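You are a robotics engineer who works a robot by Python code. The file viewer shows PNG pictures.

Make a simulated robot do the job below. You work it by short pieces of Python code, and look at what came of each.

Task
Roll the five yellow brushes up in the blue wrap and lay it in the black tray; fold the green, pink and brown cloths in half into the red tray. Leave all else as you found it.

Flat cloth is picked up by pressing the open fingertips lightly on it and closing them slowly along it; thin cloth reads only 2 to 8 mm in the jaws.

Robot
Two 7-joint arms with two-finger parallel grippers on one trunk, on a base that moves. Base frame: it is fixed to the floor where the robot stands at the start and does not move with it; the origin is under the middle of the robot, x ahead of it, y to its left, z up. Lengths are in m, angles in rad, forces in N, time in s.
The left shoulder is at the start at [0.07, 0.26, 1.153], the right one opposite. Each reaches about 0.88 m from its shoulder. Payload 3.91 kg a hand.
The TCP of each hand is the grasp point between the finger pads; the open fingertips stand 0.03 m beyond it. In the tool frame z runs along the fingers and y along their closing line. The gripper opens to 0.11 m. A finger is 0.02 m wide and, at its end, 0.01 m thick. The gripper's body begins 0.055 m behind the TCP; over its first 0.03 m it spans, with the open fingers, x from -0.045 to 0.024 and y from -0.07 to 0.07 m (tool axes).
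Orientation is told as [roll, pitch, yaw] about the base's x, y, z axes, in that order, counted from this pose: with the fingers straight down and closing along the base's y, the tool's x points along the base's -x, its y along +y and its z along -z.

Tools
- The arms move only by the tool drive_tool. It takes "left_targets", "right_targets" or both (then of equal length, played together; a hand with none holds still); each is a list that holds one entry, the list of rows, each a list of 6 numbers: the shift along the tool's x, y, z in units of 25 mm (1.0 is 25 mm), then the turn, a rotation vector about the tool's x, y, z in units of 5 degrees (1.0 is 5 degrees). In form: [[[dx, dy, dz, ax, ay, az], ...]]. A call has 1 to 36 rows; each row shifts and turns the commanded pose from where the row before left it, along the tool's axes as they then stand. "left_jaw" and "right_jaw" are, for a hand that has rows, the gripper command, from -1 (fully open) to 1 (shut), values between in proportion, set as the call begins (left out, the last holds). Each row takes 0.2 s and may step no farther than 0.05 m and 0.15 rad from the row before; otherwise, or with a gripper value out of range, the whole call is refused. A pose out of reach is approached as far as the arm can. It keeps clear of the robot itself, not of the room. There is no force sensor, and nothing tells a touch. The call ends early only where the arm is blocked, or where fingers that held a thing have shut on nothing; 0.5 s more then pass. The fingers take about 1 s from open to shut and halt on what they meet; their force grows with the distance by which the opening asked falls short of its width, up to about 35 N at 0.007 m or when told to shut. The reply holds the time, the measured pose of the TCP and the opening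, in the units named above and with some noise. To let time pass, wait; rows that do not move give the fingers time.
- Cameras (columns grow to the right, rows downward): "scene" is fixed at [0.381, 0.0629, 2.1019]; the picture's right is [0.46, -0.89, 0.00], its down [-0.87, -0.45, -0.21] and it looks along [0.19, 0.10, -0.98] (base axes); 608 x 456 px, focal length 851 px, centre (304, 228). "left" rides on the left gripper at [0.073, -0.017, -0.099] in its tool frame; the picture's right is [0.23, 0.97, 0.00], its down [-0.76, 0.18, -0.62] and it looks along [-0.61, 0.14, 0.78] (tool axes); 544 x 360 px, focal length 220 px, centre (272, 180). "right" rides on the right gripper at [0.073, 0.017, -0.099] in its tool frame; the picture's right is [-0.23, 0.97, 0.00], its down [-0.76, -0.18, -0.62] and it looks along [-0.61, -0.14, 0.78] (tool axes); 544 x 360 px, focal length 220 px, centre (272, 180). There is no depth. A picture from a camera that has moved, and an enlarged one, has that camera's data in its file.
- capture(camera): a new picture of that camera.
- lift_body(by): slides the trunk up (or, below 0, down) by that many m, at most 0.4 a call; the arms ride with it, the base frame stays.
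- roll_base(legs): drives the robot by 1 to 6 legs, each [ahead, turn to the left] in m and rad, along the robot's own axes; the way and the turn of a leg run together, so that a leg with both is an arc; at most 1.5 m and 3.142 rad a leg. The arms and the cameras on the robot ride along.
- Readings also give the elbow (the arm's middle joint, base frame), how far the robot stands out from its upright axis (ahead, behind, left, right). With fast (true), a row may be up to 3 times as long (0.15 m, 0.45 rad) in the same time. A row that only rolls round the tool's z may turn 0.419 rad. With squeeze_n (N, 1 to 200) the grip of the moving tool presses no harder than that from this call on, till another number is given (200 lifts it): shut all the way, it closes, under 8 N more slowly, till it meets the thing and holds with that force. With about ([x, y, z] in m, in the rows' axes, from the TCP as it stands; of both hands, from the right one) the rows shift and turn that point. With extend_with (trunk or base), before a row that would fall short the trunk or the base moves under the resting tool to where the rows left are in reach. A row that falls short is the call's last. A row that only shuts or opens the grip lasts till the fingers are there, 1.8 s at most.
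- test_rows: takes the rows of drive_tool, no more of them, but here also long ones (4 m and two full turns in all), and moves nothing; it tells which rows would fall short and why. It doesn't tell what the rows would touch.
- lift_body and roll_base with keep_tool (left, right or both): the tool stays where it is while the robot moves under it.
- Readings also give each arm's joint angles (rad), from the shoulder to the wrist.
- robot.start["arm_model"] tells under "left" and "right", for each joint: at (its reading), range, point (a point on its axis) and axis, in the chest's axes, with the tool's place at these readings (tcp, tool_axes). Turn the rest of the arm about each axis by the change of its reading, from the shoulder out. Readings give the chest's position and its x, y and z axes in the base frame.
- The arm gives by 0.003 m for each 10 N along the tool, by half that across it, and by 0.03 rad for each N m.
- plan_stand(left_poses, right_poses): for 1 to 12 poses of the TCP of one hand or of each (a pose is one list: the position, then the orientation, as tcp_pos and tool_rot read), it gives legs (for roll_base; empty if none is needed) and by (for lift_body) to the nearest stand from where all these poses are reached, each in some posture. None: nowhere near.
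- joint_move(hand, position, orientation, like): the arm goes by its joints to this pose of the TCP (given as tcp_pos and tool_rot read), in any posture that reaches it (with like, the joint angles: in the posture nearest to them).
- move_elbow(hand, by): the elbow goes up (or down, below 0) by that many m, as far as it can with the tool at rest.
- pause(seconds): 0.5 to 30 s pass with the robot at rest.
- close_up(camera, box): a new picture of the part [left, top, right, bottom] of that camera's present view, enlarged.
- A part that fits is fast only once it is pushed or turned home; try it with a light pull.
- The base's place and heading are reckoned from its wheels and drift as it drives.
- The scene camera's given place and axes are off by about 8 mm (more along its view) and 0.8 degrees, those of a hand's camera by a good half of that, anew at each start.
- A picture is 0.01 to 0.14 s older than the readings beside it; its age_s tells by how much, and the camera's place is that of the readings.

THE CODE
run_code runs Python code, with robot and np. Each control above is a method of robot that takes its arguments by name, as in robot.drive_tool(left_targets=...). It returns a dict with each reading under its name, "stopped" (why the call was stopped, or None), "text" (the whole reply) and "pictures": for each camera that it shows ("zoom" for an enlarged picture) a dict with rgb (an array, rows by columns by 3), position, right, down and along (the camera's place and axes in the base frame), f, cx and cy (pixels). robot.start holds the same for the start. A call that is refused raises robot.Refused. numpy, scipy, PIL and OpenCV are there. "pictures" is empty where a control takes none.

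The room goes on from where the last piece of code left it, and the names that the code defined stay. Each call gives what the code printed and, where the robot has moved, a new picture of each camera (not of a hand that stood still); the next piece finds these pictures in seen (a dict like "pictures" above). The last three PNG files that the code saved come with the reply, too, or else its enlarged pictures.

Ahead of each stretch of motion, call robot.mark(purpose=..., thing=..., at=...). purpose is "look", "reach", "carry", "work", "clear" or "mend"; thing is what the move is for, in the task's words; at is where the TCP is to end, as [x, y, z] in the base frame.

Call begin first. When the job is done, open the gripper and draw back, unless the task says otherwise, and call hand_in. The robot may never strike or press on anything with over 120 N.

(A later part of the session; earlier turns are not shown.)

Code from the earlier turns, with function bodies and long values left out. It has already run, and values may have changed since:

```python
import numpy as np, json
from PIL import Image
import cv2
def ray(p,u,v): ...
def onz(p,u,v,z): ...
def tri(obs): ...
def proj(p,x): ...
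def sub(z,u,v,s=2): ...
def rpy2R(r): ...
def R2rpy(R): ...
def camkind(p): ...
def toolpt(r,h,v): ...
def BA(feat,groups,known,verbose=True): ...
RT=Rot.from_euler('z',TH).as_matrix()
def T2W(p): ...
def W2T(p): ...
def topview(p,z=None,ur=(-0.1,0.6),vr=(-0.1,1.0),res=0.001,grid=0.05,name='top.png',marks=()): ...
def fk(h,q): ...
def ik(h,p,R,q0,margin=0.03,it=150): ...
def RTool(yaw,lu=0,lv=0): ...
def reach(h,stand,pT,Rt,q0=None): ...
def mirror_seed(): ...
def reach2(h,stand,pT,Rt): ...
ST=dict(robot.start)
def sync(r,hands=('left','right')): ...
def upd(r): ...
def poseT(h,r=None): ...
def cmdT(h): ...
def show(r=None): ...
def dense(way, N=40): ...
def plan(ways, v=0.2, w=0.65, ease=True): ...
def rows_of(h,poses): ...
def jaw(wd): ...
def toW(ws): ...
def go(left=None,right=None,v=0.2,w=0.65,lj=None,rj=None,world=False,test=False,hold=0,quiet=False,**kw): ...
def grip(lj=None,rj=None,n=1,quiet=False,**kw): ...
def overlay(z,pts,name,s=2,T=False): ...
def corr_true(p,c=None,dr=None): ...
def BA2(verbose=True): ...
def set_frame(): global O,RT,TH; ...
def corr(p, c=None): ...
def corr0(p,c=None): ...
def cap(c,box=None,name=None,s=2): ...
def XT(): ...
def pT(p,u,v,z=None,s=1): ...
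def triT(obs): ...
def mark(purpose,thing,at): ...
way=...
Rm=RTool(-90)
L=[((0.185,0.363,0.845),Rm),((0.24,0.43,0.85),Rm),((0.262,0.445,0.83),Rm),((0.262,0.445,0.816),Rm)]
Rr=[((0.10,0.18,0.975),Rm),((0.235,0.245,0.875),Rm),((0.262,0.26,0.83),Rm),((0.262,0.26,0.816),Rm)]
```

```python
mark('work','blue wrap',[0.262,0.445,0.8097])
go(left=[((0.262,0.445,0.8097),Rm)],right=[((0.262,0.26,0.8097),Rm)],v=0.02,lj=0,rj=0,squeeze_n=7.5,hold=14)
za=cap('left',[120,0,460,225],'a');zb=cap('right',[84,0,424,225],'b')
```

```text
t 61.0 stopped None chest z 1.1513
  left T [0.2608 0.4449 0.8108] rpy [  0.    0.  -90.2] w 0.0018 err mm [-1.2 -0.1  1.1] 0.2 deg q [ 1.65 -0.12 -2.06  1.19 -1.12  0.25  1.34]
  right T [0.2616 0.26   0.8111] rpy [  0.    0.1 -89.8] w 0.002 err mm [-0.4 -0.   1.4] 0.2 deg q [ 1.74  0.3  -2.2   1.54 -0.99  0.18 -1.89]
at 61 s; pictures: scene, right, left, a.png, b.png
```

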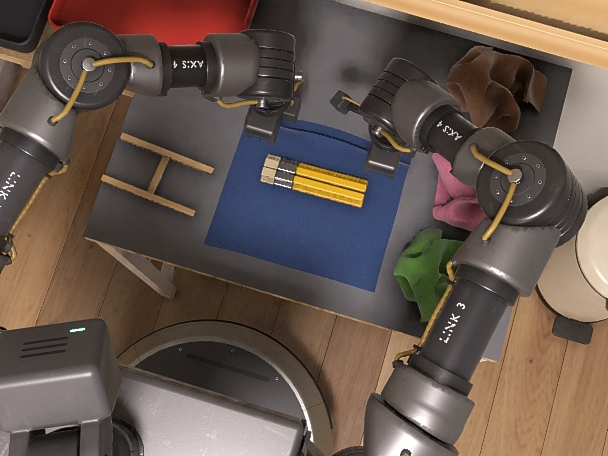

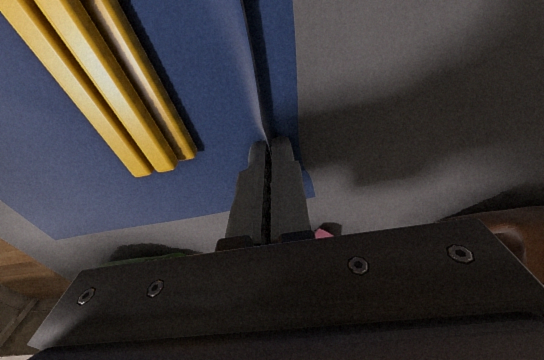

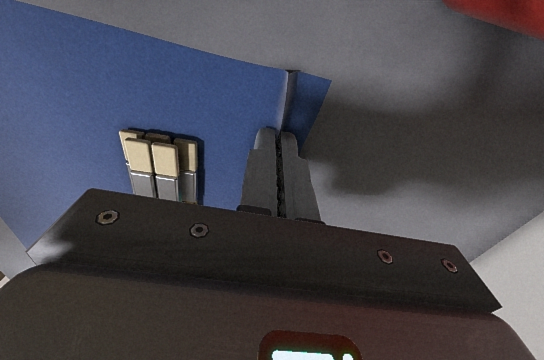

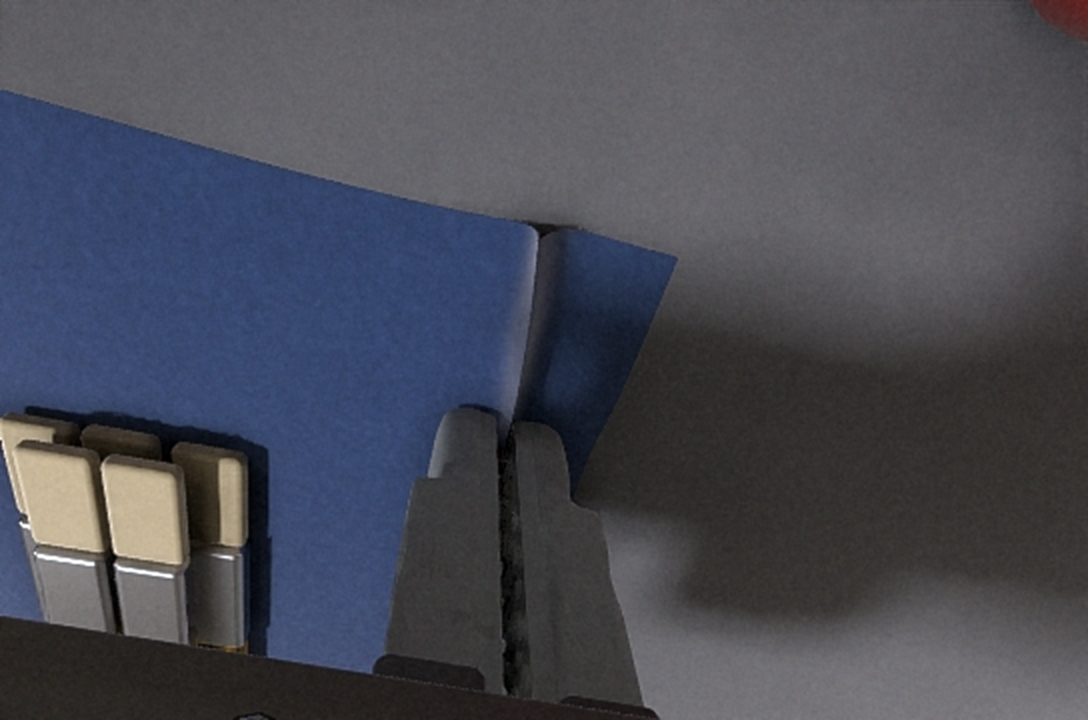

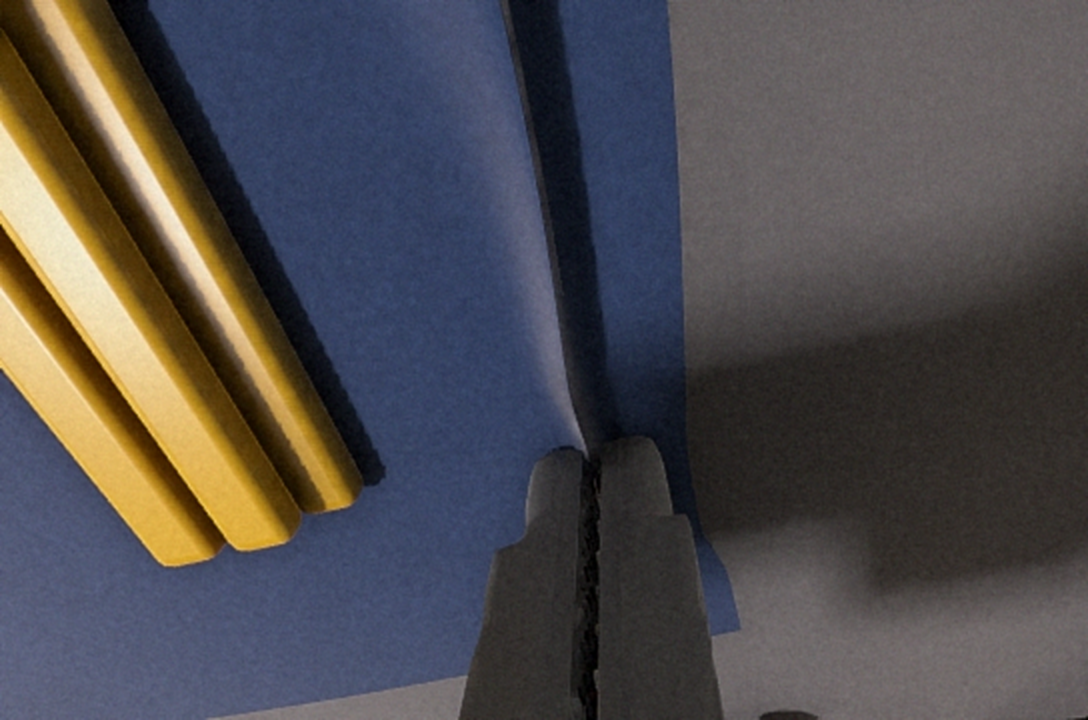

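```python
Sn=cap('scene',[190,90,430,310]);topview(Sn,ur=(-0.02,0.36),vr=(0.15,0.72),res=0.0005)
print('bundle far side L',pT(za,245,450,0.787,2),'R',pT(zb,360,492,0.787,2),'corner',pT(za,676,259,0.781,2),'ridge end',pT(za,537,230,0.79,2))
```

```text
bundle far side L [0.2119 0.4398 0.787 ] R [0.2165 0.2733 0.787 ] corner [0.2819 0.49   0.781 ] ridge end [0.2565 0.4909 0.79  ]
at 61 s; pictures: top.png
```

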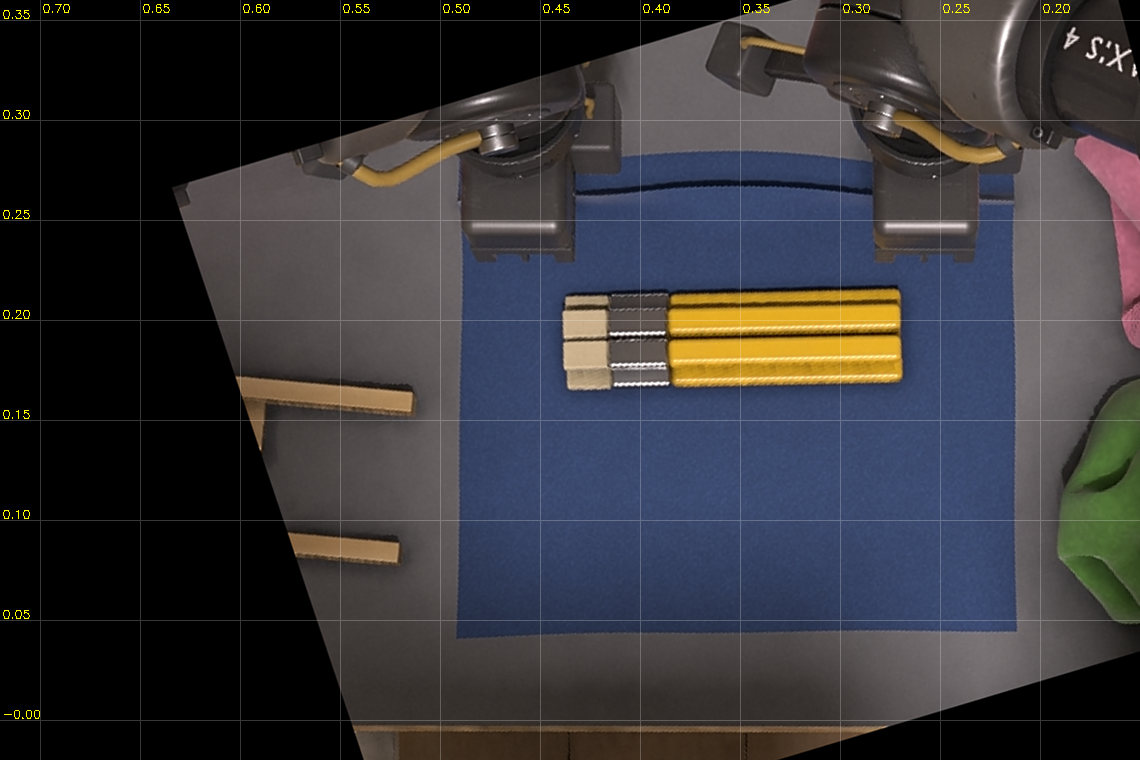

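```python
def tip(u,v,z,R): return (np.array([u,v,z])-0.03*R[:,2],R)
arc=[(0.257,0.797,3),(0.246,0.813,8),(0.230,0.824,14),(0.212,0.828,20),(0.195,0.824,26),(0.181,0.814,31),(0.173,0.804,35)]
L=[tip(u-0.002,0.445,z,RTool(-90,a)) for u,z,a in arc];Rr=[tip(u+0.002,0.26,z,RTool(-90,a)) for u,z,a in arc]
mark('work','blue wrap',L[-1][0])
go(left=L,right=Rr,test=True)
go(left=L,right=Rr,v=0.06)
za=cap('left',[120,0,460,225],'a');zb=cap('right',[84,0,424,225],'b');Sn=cap('scene',[190,90,430,310],'c')
```

```text
6 rows: every row is in reach
t 64.1 stopped None chest z 1.154
  left T [0.1537 0.444  0.8292] rpy [ 34.9   0.1 -90. ] w 0.002 err mm [-0.1 -1.   0.6] 0.2 deg q [ 1.76 -0.28 -2.17  2.   -1.31 -0.56  2.32]
  right T [0.1581 0.2601 0.8279] rpy [ 35.2  -0.1 -89.9] w 0.002 err mm [ 0.3  0.1 -0.7] 0.2 deg q [ 1.74  0.2  -2.32  2.33 -1.25 -0.88 -0.99]
at 64 s; pictures: scene, right, left, a.png, b.png, c.png
```

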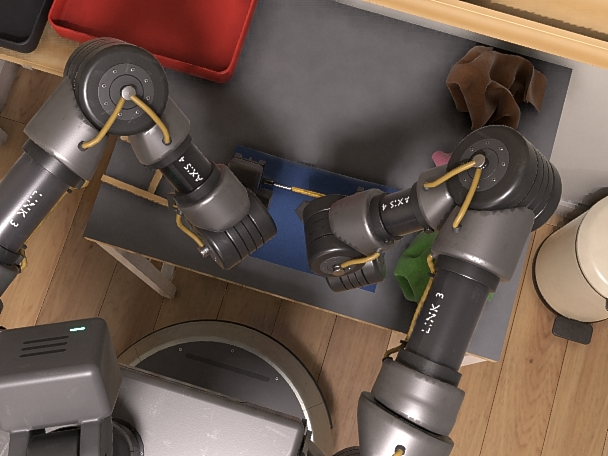

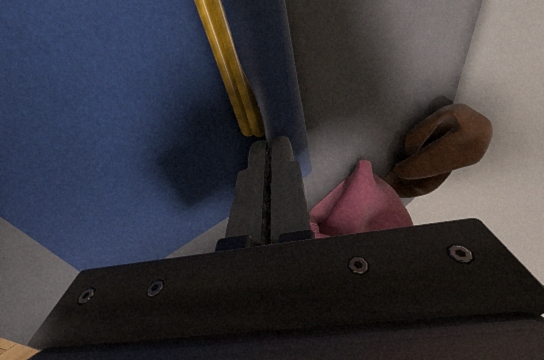

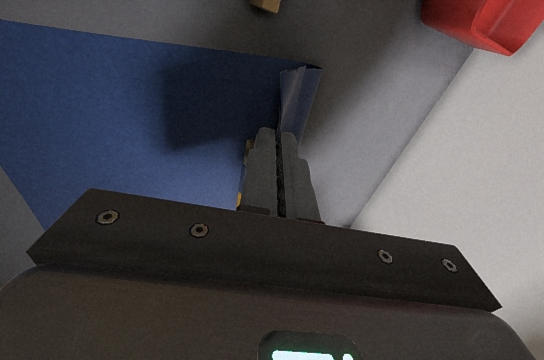

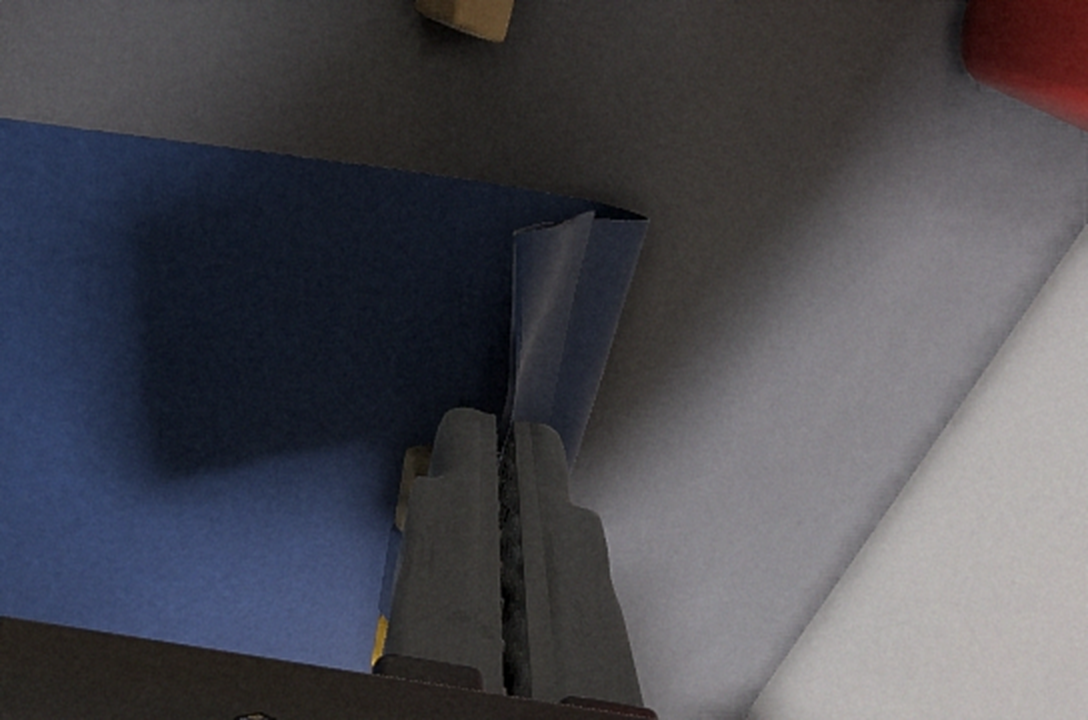

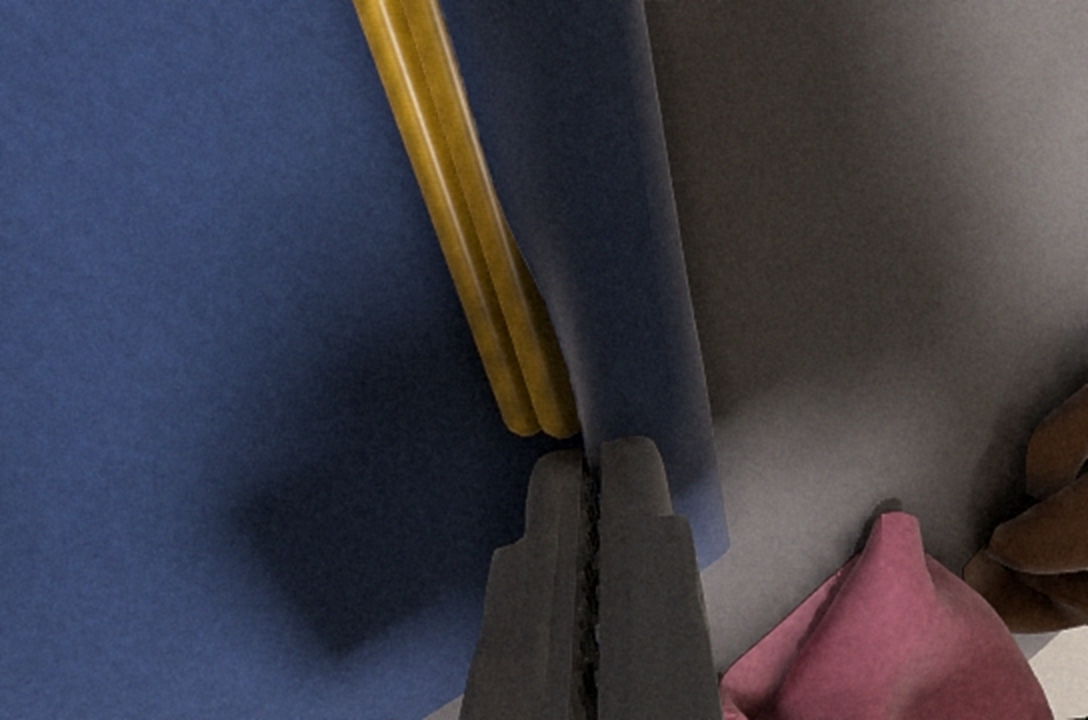

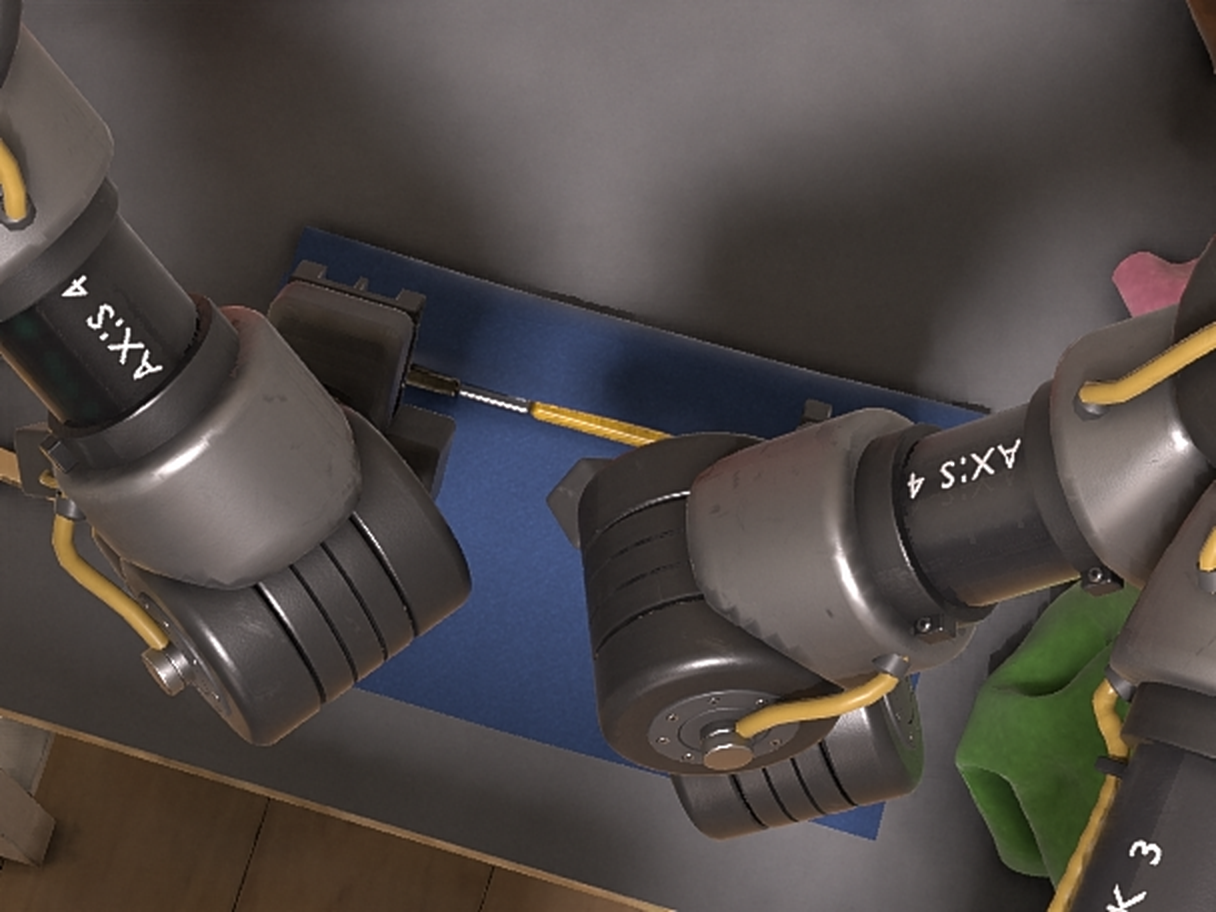

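```python
za=cap('left',[255,50,345,110],'a');zb=cap('right',[180,0,340,106],'b');Sn=cap('scene',[225,135,345,225],'c')
```

```text
at 64 s; pictures: a.png, b.png, c.png
```

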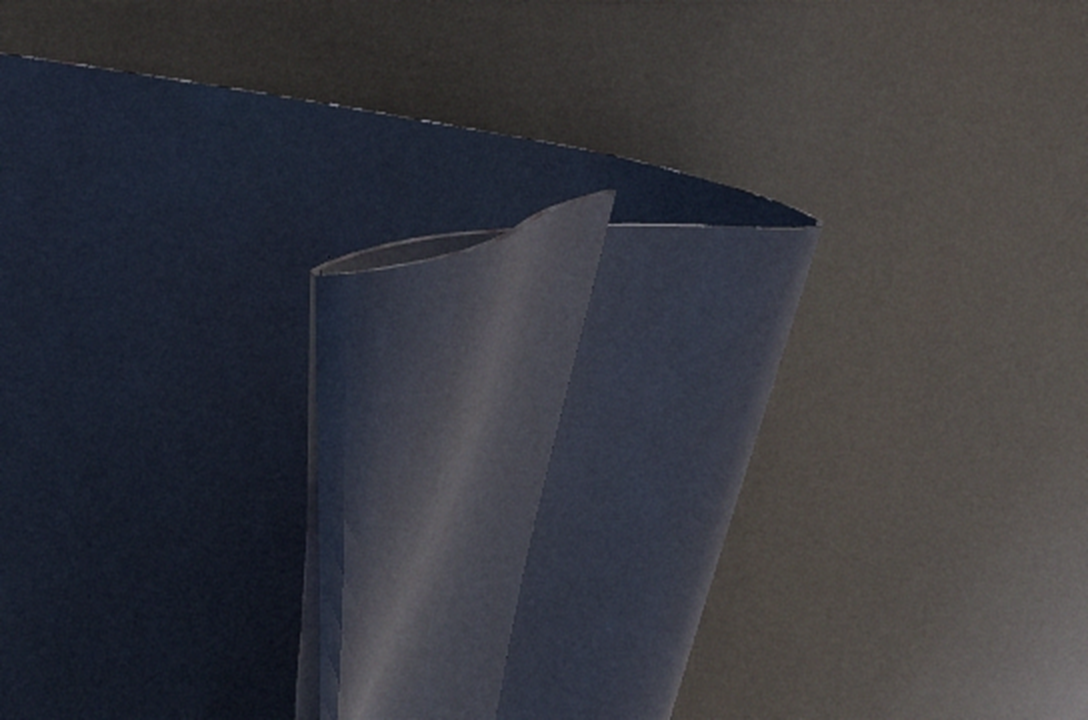

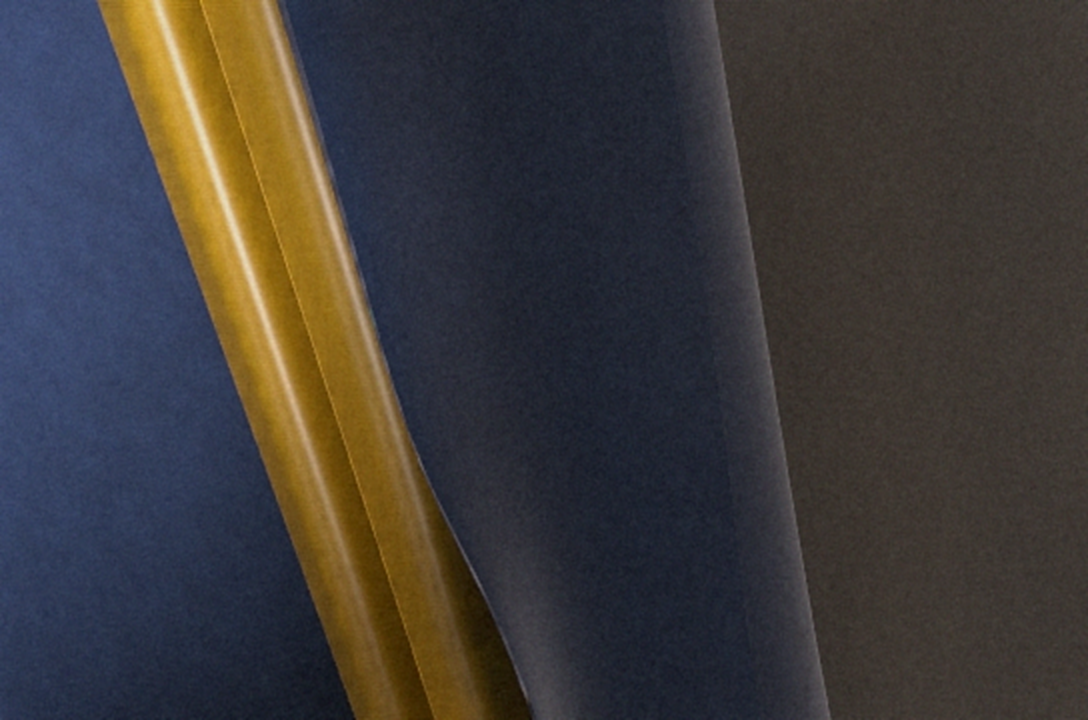

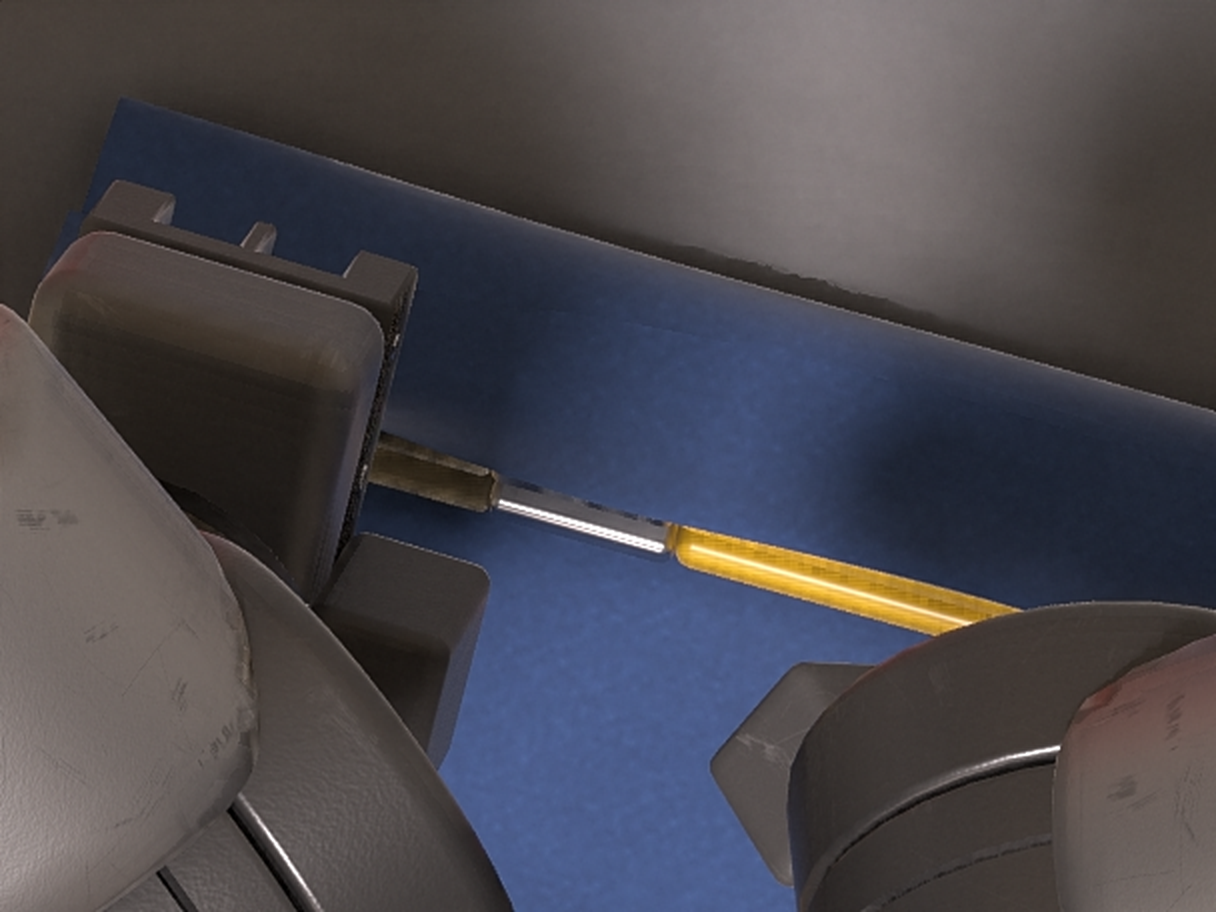

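```python
def pV(p,u,v,vv,s=2,axis=1):
    o,d=ray(corr(p),u/s,v/s);o=W2T(o);d=RT.T@d;return o+d*(vv-o[axis])/d[axis]
for uv in[(614,190),(515,230),(312,270),(420,236),(560,226),(705,226),(820,222),(750,190),(610,155),(300,100),(0,53)]: print(uv,pV(za,*uv,0.491))
print('back fold',pT(Sn,122,100,0.787,2),pT(Sn,700,267,0.787,2),pT(Sn,1200,408,0.787,2))
print('hem edge',pT(Sn,600,320,0.80,2),'apex',pT(Sn,680,522,0.80,2),'front brush',pT(Sn,680,562,0.785,2))
```

```text
(614, 190) [0.1853 0.491  0.7977]
(515, 230) [0.171  0.491  0.8069]
(312, 270) [0.1532 0.491  0.8155]
(420, 236) [0.1636 0.491  0.8093]
(560, 226) [0.1749 0.491  0.8054]
(705, 226) [0.1869 0.491  0.8027]
(820, 222) [0.1984 0.491  0.7995]
(750, 190) [0.1982 0.491  0.7944]
(610, 155) [0.1916 0.491  0.7904]
(300, 100) [0.1738 0.491  0.7868]
(0, 53) [0.1576 0.491  0.785 ]
back fold [0.2102 0.4892 0.787 ] [0.2103 0.3933 0.787 ] [0.211 0.311 0.787]
hem edge [0.194  0.4047 0.8   ] apex [0.1664 0.3833 0.8   ] front brush [0.1638 0.3826 0.785 ]
at 64 s; pictures: none, as the robot has not moved
```

```python
grip(lj=0.016,rj=0.016,squeeze_n=200,n=2)
za=cap('left',[200,30,380,150],'a');zb=cap('right',[180,40,360,160],'b');Sn=cap('scene',[225,135,345,225],'c')
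```

```text
t 64.8 stopped None chest z 1.154
  left T [0.1535 0.4451 0.8291] rpy [ 34.9   0.2 -90. ] w 0.016 err mm [-0.2  0.1  0.5] 0.2 deg q [ 1.76 -0.28 -2.17  2.   -1.31 -0.57  2.32]
  right T [0.1582 0.2601 0.8288] rpy [ 35.2  -0.1 -89.9] w 0.016 err mm [0.4 0.1 0.2] 0.2 deg q [ 1.75  0.2  -2.32  2.33 -1.25 -0.87 -0.99]
at 65 s; pictures: scene, right, left, a.png, b.png, c.png
```

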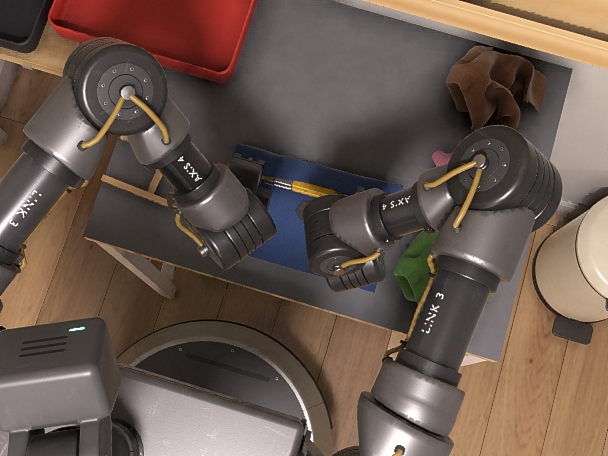

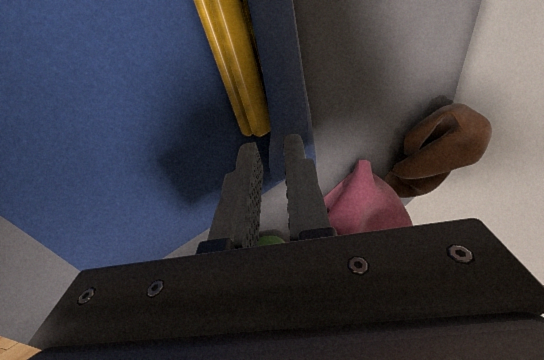

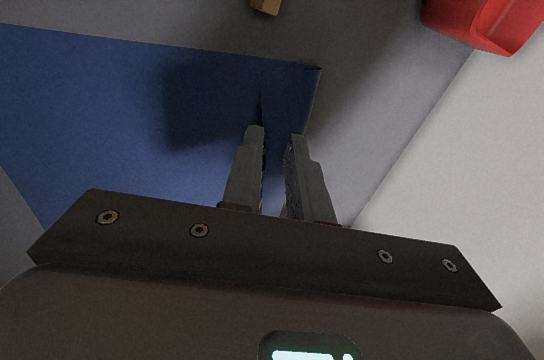

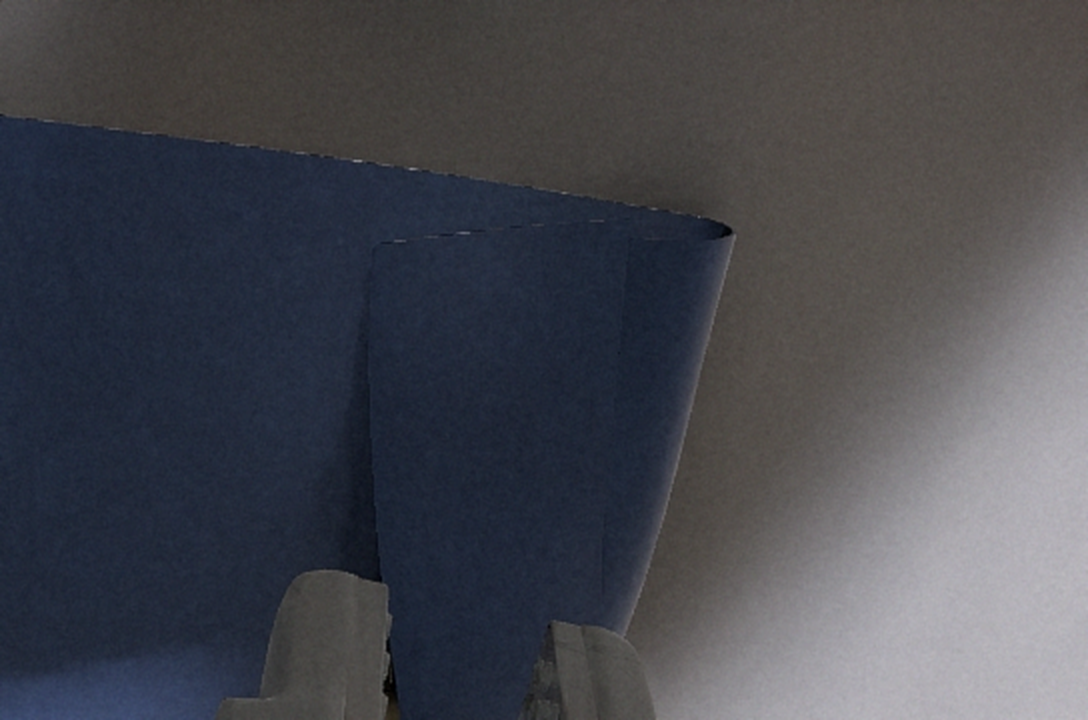

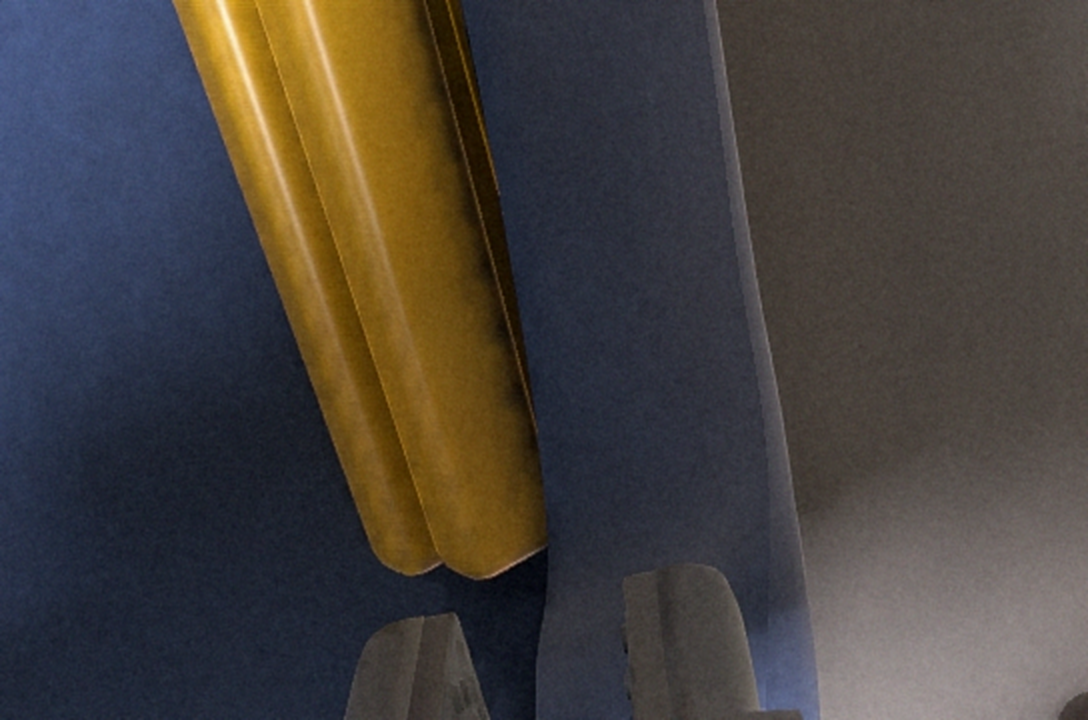

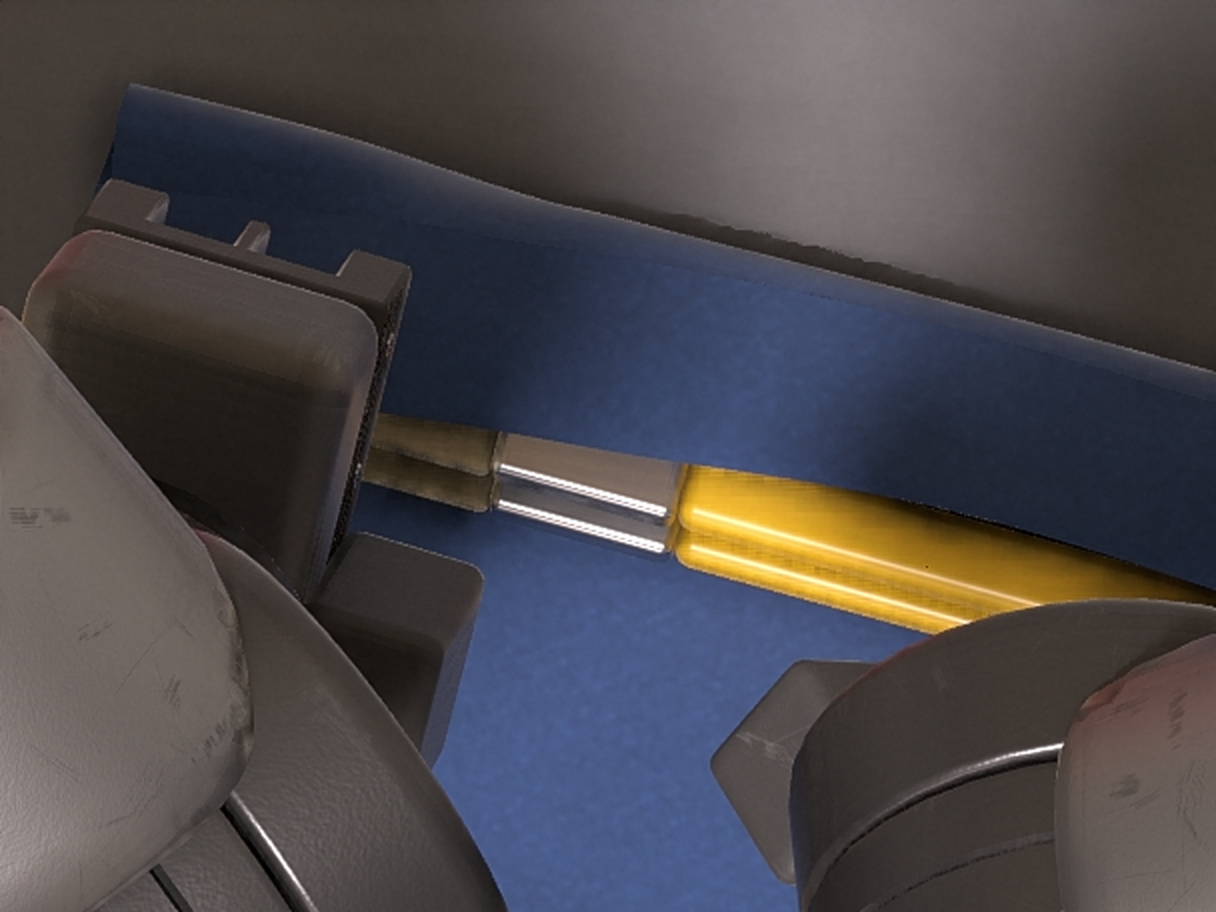

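```python
zb=cap('right',[170,0,350,120]);Sn=cap('scene',[245,145,345,220])
def enh(z,name,g=0.55):
    a=(255*(z['rgb']/255.)**g).astype(np.uint8);lab=cv2.cvtColor(a,cv2.COLOR_RGB2LAB)
    lab[...,0]=cv2.createCLAHE(3.0,(4,4)).apply(cv2.GaussianBlur(lab[...,0],(0,0),0.8));im=Image.fromarray(cv2.cvtColor(lab,cv2.COLOR_LAB2RGB))
    im.resize((im.width*2,im.height*2),Image.LANCZOS).save(name+'.png')
enh(zb,'b');enh(Sn,'c')
print(W2T(corr(zb)['position']),W2T(corr(Sn)['position']))
```

```text
[0.1202 0.3333 0.9128] [-0.1498  0.2801  2.1042]
at 65 s; pictures: b.png, c.png
```

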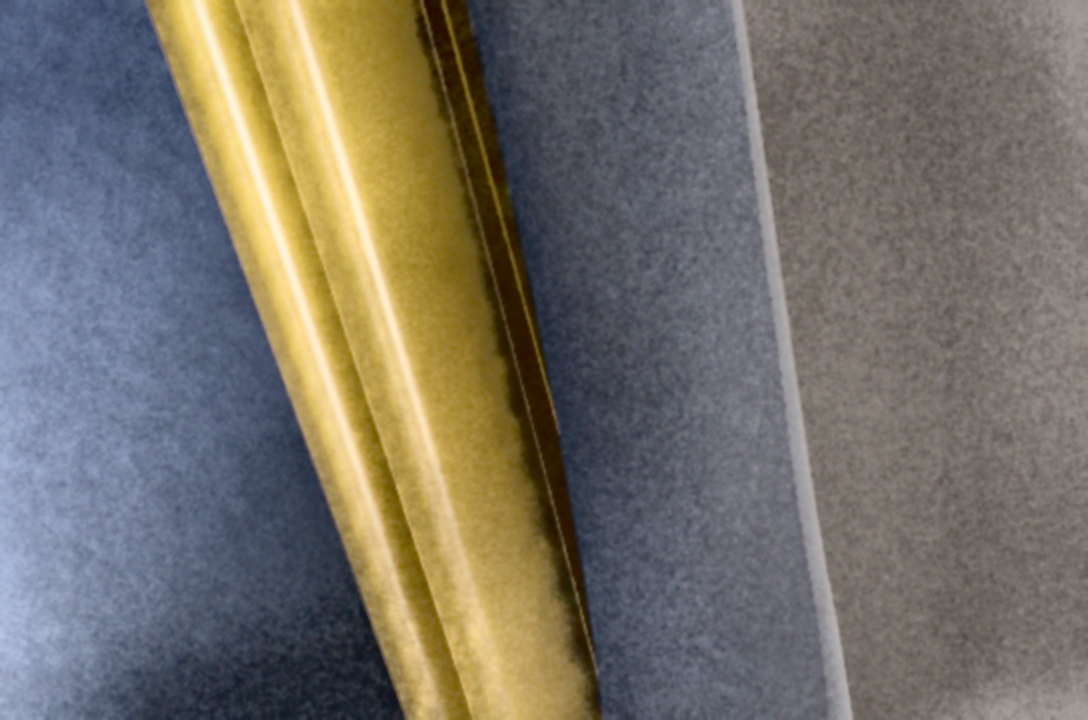

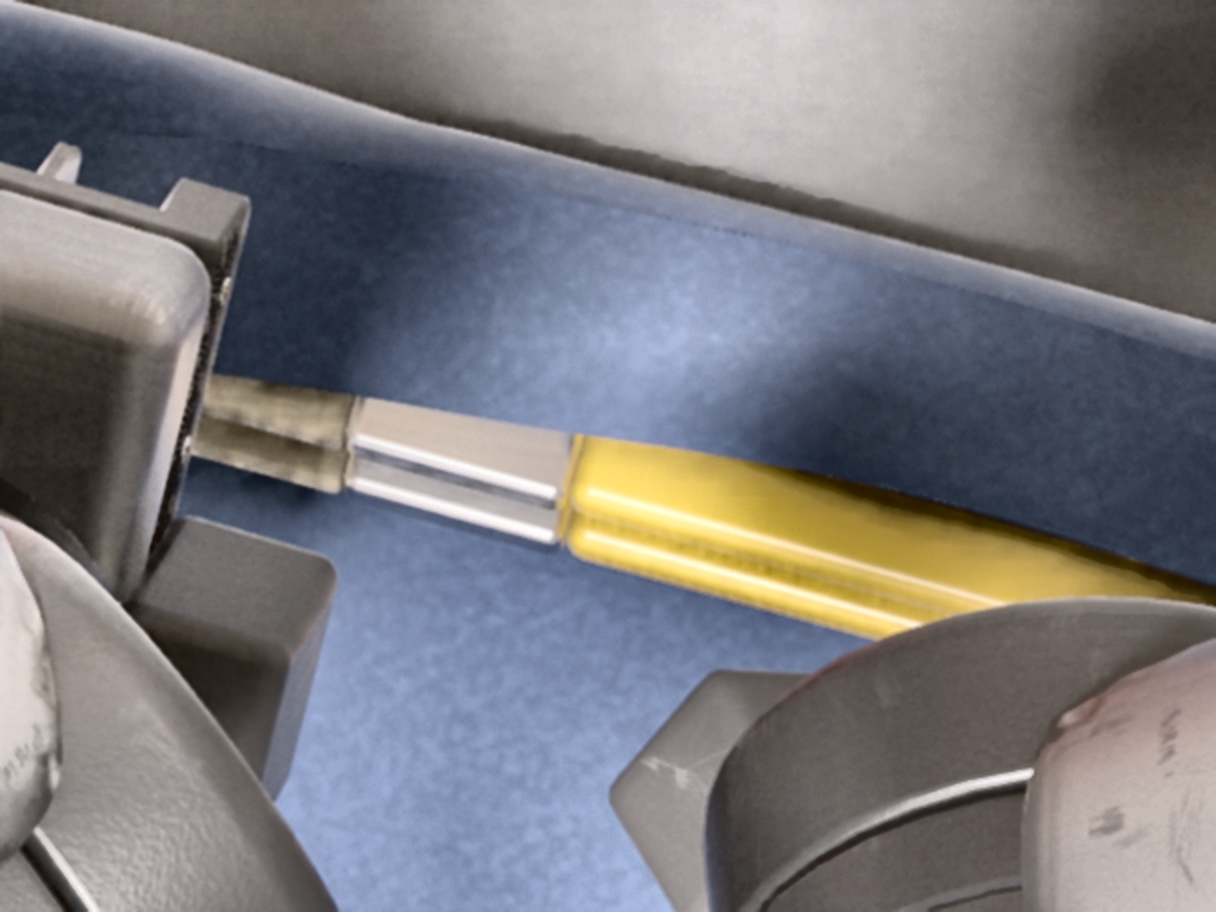

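```python
def line_plane(p,a,b,s=2):
    o,d1=ray(corr(p),a[0]/s,a[1]/s);_,d2=ray(corr(p),b[0]/s,b[1]/s);n=RT.T@np.cross(d1,d2);n/=np.linalg.norm(n);return n,n@W2T(o)
def cut(l1,l2,v):
    return np.linalg.solve(np.array([l1[0],l2[0],[0,1,0]]),[l1[1],l2[1],v])
E={'apex':((468,0),(548,360),(900,492),(1200,580)),'hem':((728,0),(783,400),(900,272),(1210,360)),'back':((742,0),(800,400),(900,240),(1210,322)),
   'topfront':((237,0),(380,430),(600,520),(900,607)),'botfront':((147,0),(290,430),(600,560),(870,636))}
for k,(a_,b_,c_,d_) in E.items(): print(k,cut(line_plane(zb,a_,b_),line_plane(Sn,c_,d_),0.32))
for uv in[(150,133),(400,170),(680,227),(900,272)]: print('hem',pT(Sn,*uv,0.799,2))
for uv in[(215,375),(400,402),(680,448),(900,492)]: print('apex',pT(Sn,*uv,0.799,2))
```

```text
apex [0.1765 0.32   0.8146]
hem [0.2084 0.32   0.8017]
back [0.2148 0.32   0.7959]
topfront [0.1629 0.32   0.8108]
botfront [0.1622 0.32   0.7946]
hem [0.1987 0.4509 0.799 ]
hem [0.2033 0.4181 0.799 ]
hem [0.2065 0.3808 0.799 ]
hem [0.209  0.3515 0.799 ]
apex [0.1699 0.433  0.799 ]
apex [0.1733 0.4089 0.799 ]
apex [0.1779 0.3722 0.799 ]
apex [0.1805 0.3431 0.799 ]
at 65 s; pictures: none, as the robot has not moved
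```

```python
mark('reach','blue wrap',[0.192,0.35,0.835])
L=[((0.135,0.455,0.865),RTool(-90,28)),((0.10,0.53,0.90),RTool(-100,10)),((0.07,0.56,0.90),RTool(-120,0))]
Rr=[((0.145,0.262,0.85),RTool(-90,28)),((0.175,0.31,0.855),RTool(-90,10)),((0.192,0.35,0.834),RTool(-90,0))]
go(left=L,right=Rr,test=True)
go(left=L,right=Rr,v=0.12,lj=0.036,rj=0.05)
zb=cap('right',[170,20,410,180]);enh(zb,'b');Sn=cap('scene',[210,120,410,270],'c')
```

```text
8 rows: every row is in reach
t 67.2 stopped None chest z 1.1538
  left T [0.0695 0.5601 0.9008] rpy [   0.2   -0.1 -120. ] w 0.036 err mm [-0.5  0.1  0.8] 0.2 deg q [ 1.92  0.24 -1.98  2.32 -1.1   0.04  1.49]
  right T [0.192  0.3497 0.8341] rpy [ -0.2   0.1 -89.9] w 0.05 err mm [ 0.  -0.3  0.1] 0.2 deg q [ 1.76  0.17 -2.08  1.76 -1.07  0.1  -1.57]
at 67 s; pictures: scene, right, left, b.png, c.png
```

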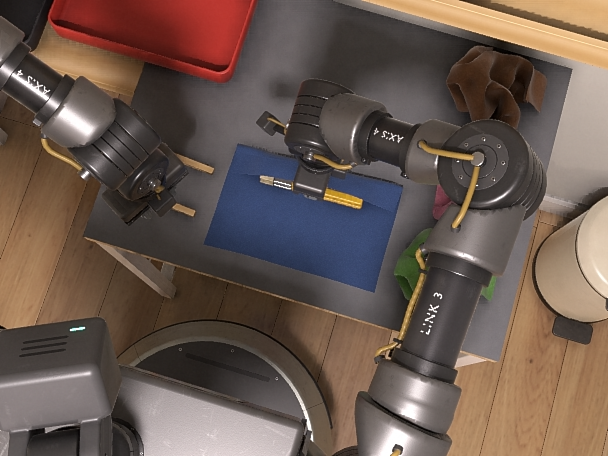

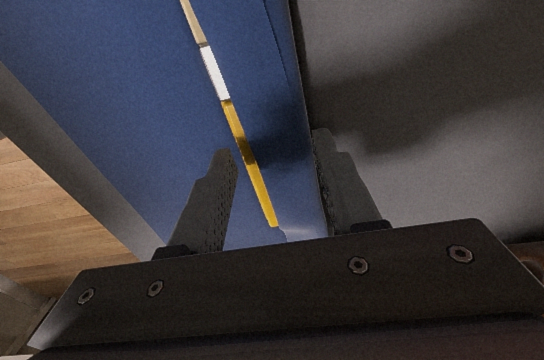

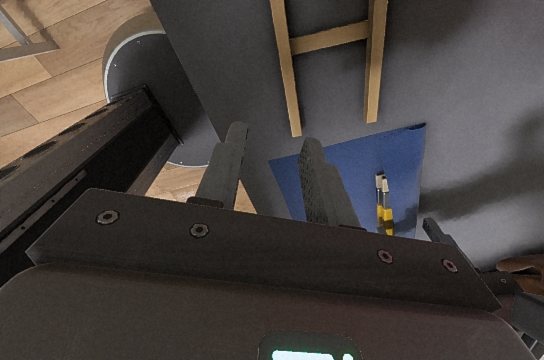

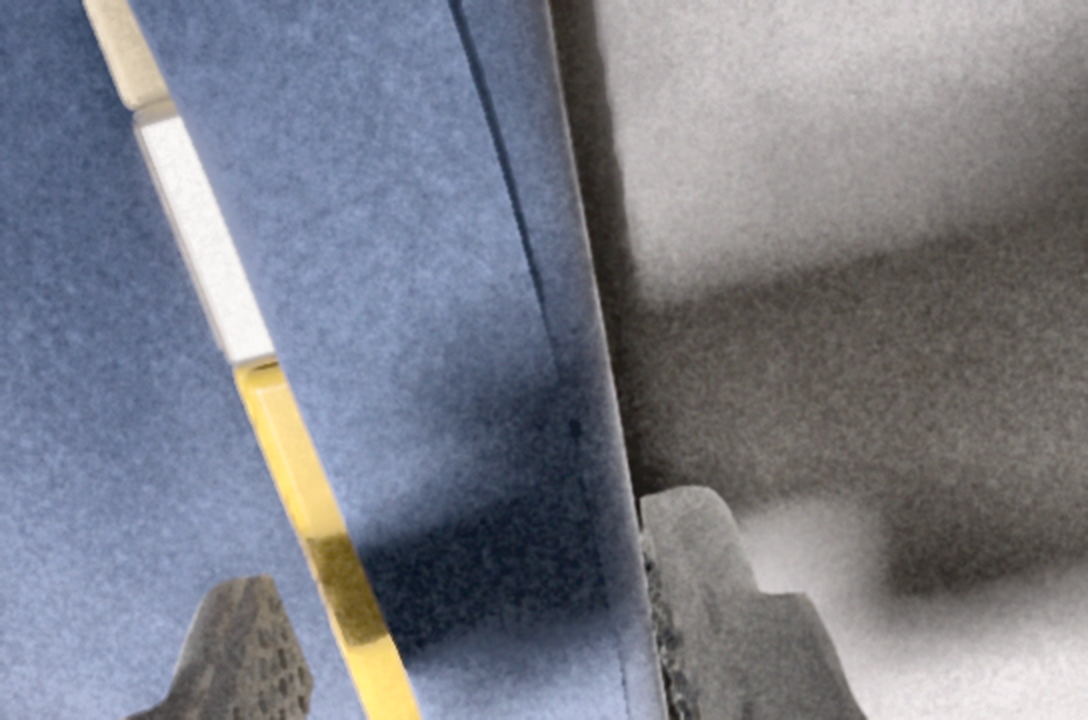

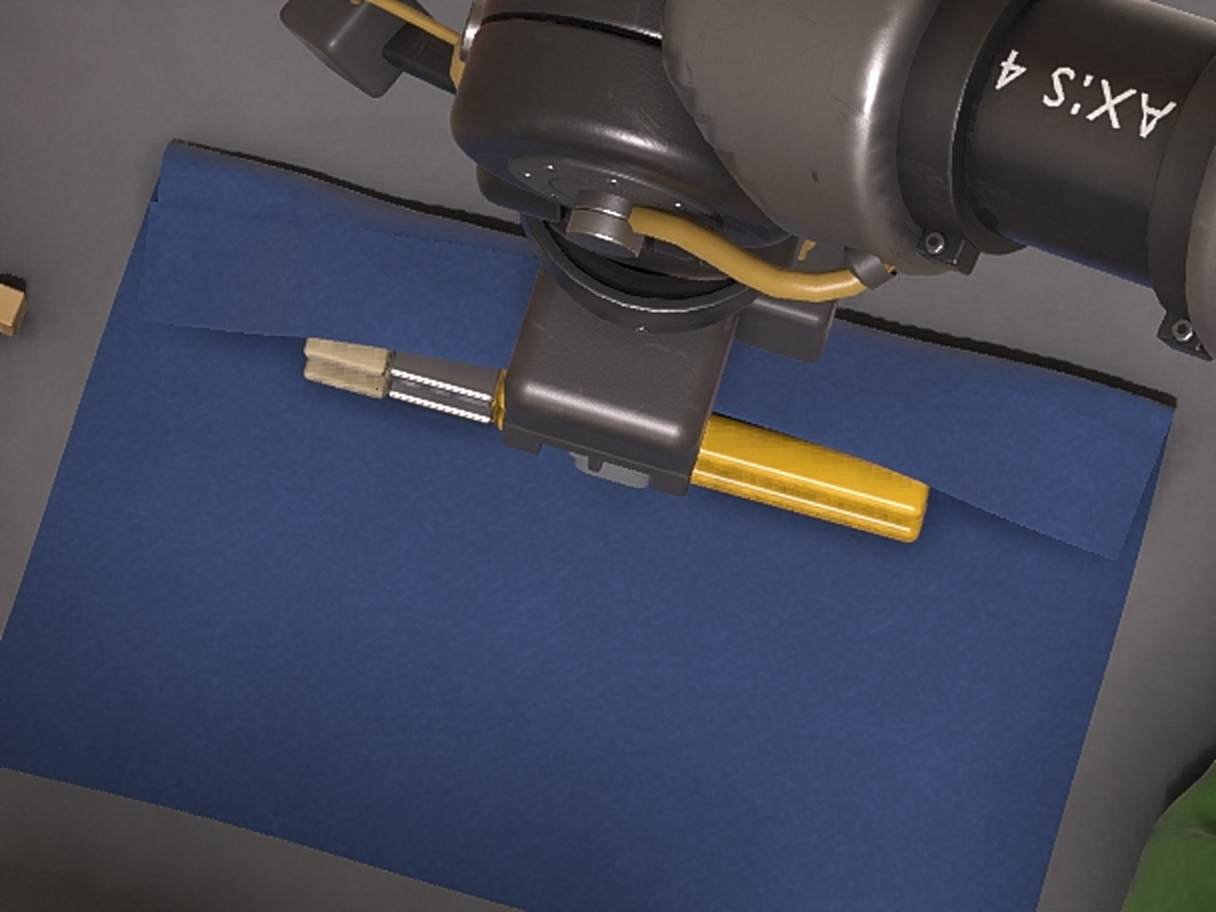

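```python
za=cap('left',[350,110,470,240]);enh(za,'a')
print(W2T(corr(zb)['position']),W2T(corr(za)['position']))
for z in(0.79,0.795,0.80):
    print(z,'hem',[pT(zb,*uv,z,2)[:2] for uv in((452,5),(535,290),(600,570),(625,700))],'\n   back',[pT(zb,*uv,z,2)[:2] for uv in((550,5),(600,300),(665,700))],'\n   apex',[pT(zb,*uv,z,2)[:2] for uv in((178,110),(283,365),(385,620))],'\n   front',[pT(zb,*uv,z,2)[:2] for uv in((135,120),(233,365),(345,640))])
for z in(0.79,0.795,0.80): print(z,'S hem',pT(Sn,400,232,z,2),pT(Sn,520,253,z,2),'apex',pT(Sn,395,351,z,2),pT(Sn,500,369,z,2),pT(Sn,720,414,z,2),'topfront',pT(Sn,440,385,z,2),'botfront',pT(Sn,440,411,z,2))
```

```text
[0.2099 0.4228 0.925 ] [0.0882 0.6295 0.9989]
0.79 hem [array([0.2054, 0.4168]), array([0.2089, 0.3852]), array([0.2113, 0.3422]), array([0.2119, 0.3159])] 
   back [array([0.2159, 0.4144]), array([0.2169, 0.3821]), array([0.2186, 0.3144])] 
   apex [array([0.1717, 0.4143]), array([0.1737, 0.3832]), array([0.1761, 0.3405])] 
   front [array([0.1663, 0.4145]), array([0.1671, 0.3847]), array([0.1686, 0.3382])]
0.795 hem [array([0.2055, 0.417 ]), array([0.209 , 0.3866]), array([0.2113, 0.3452]), array([0.2118, 0.3199])] 
   back [array([0.2157, 0.4147]), array([0.2167, 0.3836]), array([0.2183, 0.3185])] 
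   apex [array([0.1731, 0.4146]), array([0.1751, 0.3847]), array([0.1773, 0.3436])] 
   front [array([0.1679, 0.4148]), array([0.1686, 0.3861]), array([0.1701, 0.3413])]
0.8 hem [array([0.2057, 0.4172]), array([0.209, 0.388]), array([0.2112, 0.3482]), array([0.2118, 0.3238])] 
   back [array([0.2155, 0.415 ]), array([0.2164, 0.3851]), array([0.218 , 0.3225])] 
   apex [array([0.1745, 0.4149]), array([0.1764, 0.3862]), array([0.1786, 0.3466])] 
   front [array([0.1695, 0.4151]), array([0.1702, 0.3876]), array([0.1716, 0.3445])]
0.79 S hem [0.2061 0.4227 0.79  ] [0.2097 0.3907 0.79  ] apex [0.1747 0.4144 0.79  ] [0.178  0.3867 0.79  ] [0.183 0.328 0.79 ] topfront [0.1693 0.4005 0.79  ] botfront [0.1626 0.3984 0.79  ]
0.795 S hem [0.2047 0.4221 0.795 ] [0.2084 0.3903 0.795 ] apex [0.1735 0.4139 0.795 ] [0.1768 0.3862 0.795 ] [0.1817 0.3278 0.795 ] topfront [0.1681 0.4    0.795 ] botfront [0.1614 0.398  0.795 ]
0.8 S hem [0.2034 0.4216 0.8   ] [0.207  0.3899 0.8   ] apex [0.1723 0.4134 0.8   ] [0.1755 0.3858 0.8   ] [0.1804 0.3276 0.8   ] topfront [0.1669 0.3995 0.8   ] botfront [0.1602 0.3975 0.8   ]
at 67 s; pictures: a.png
```

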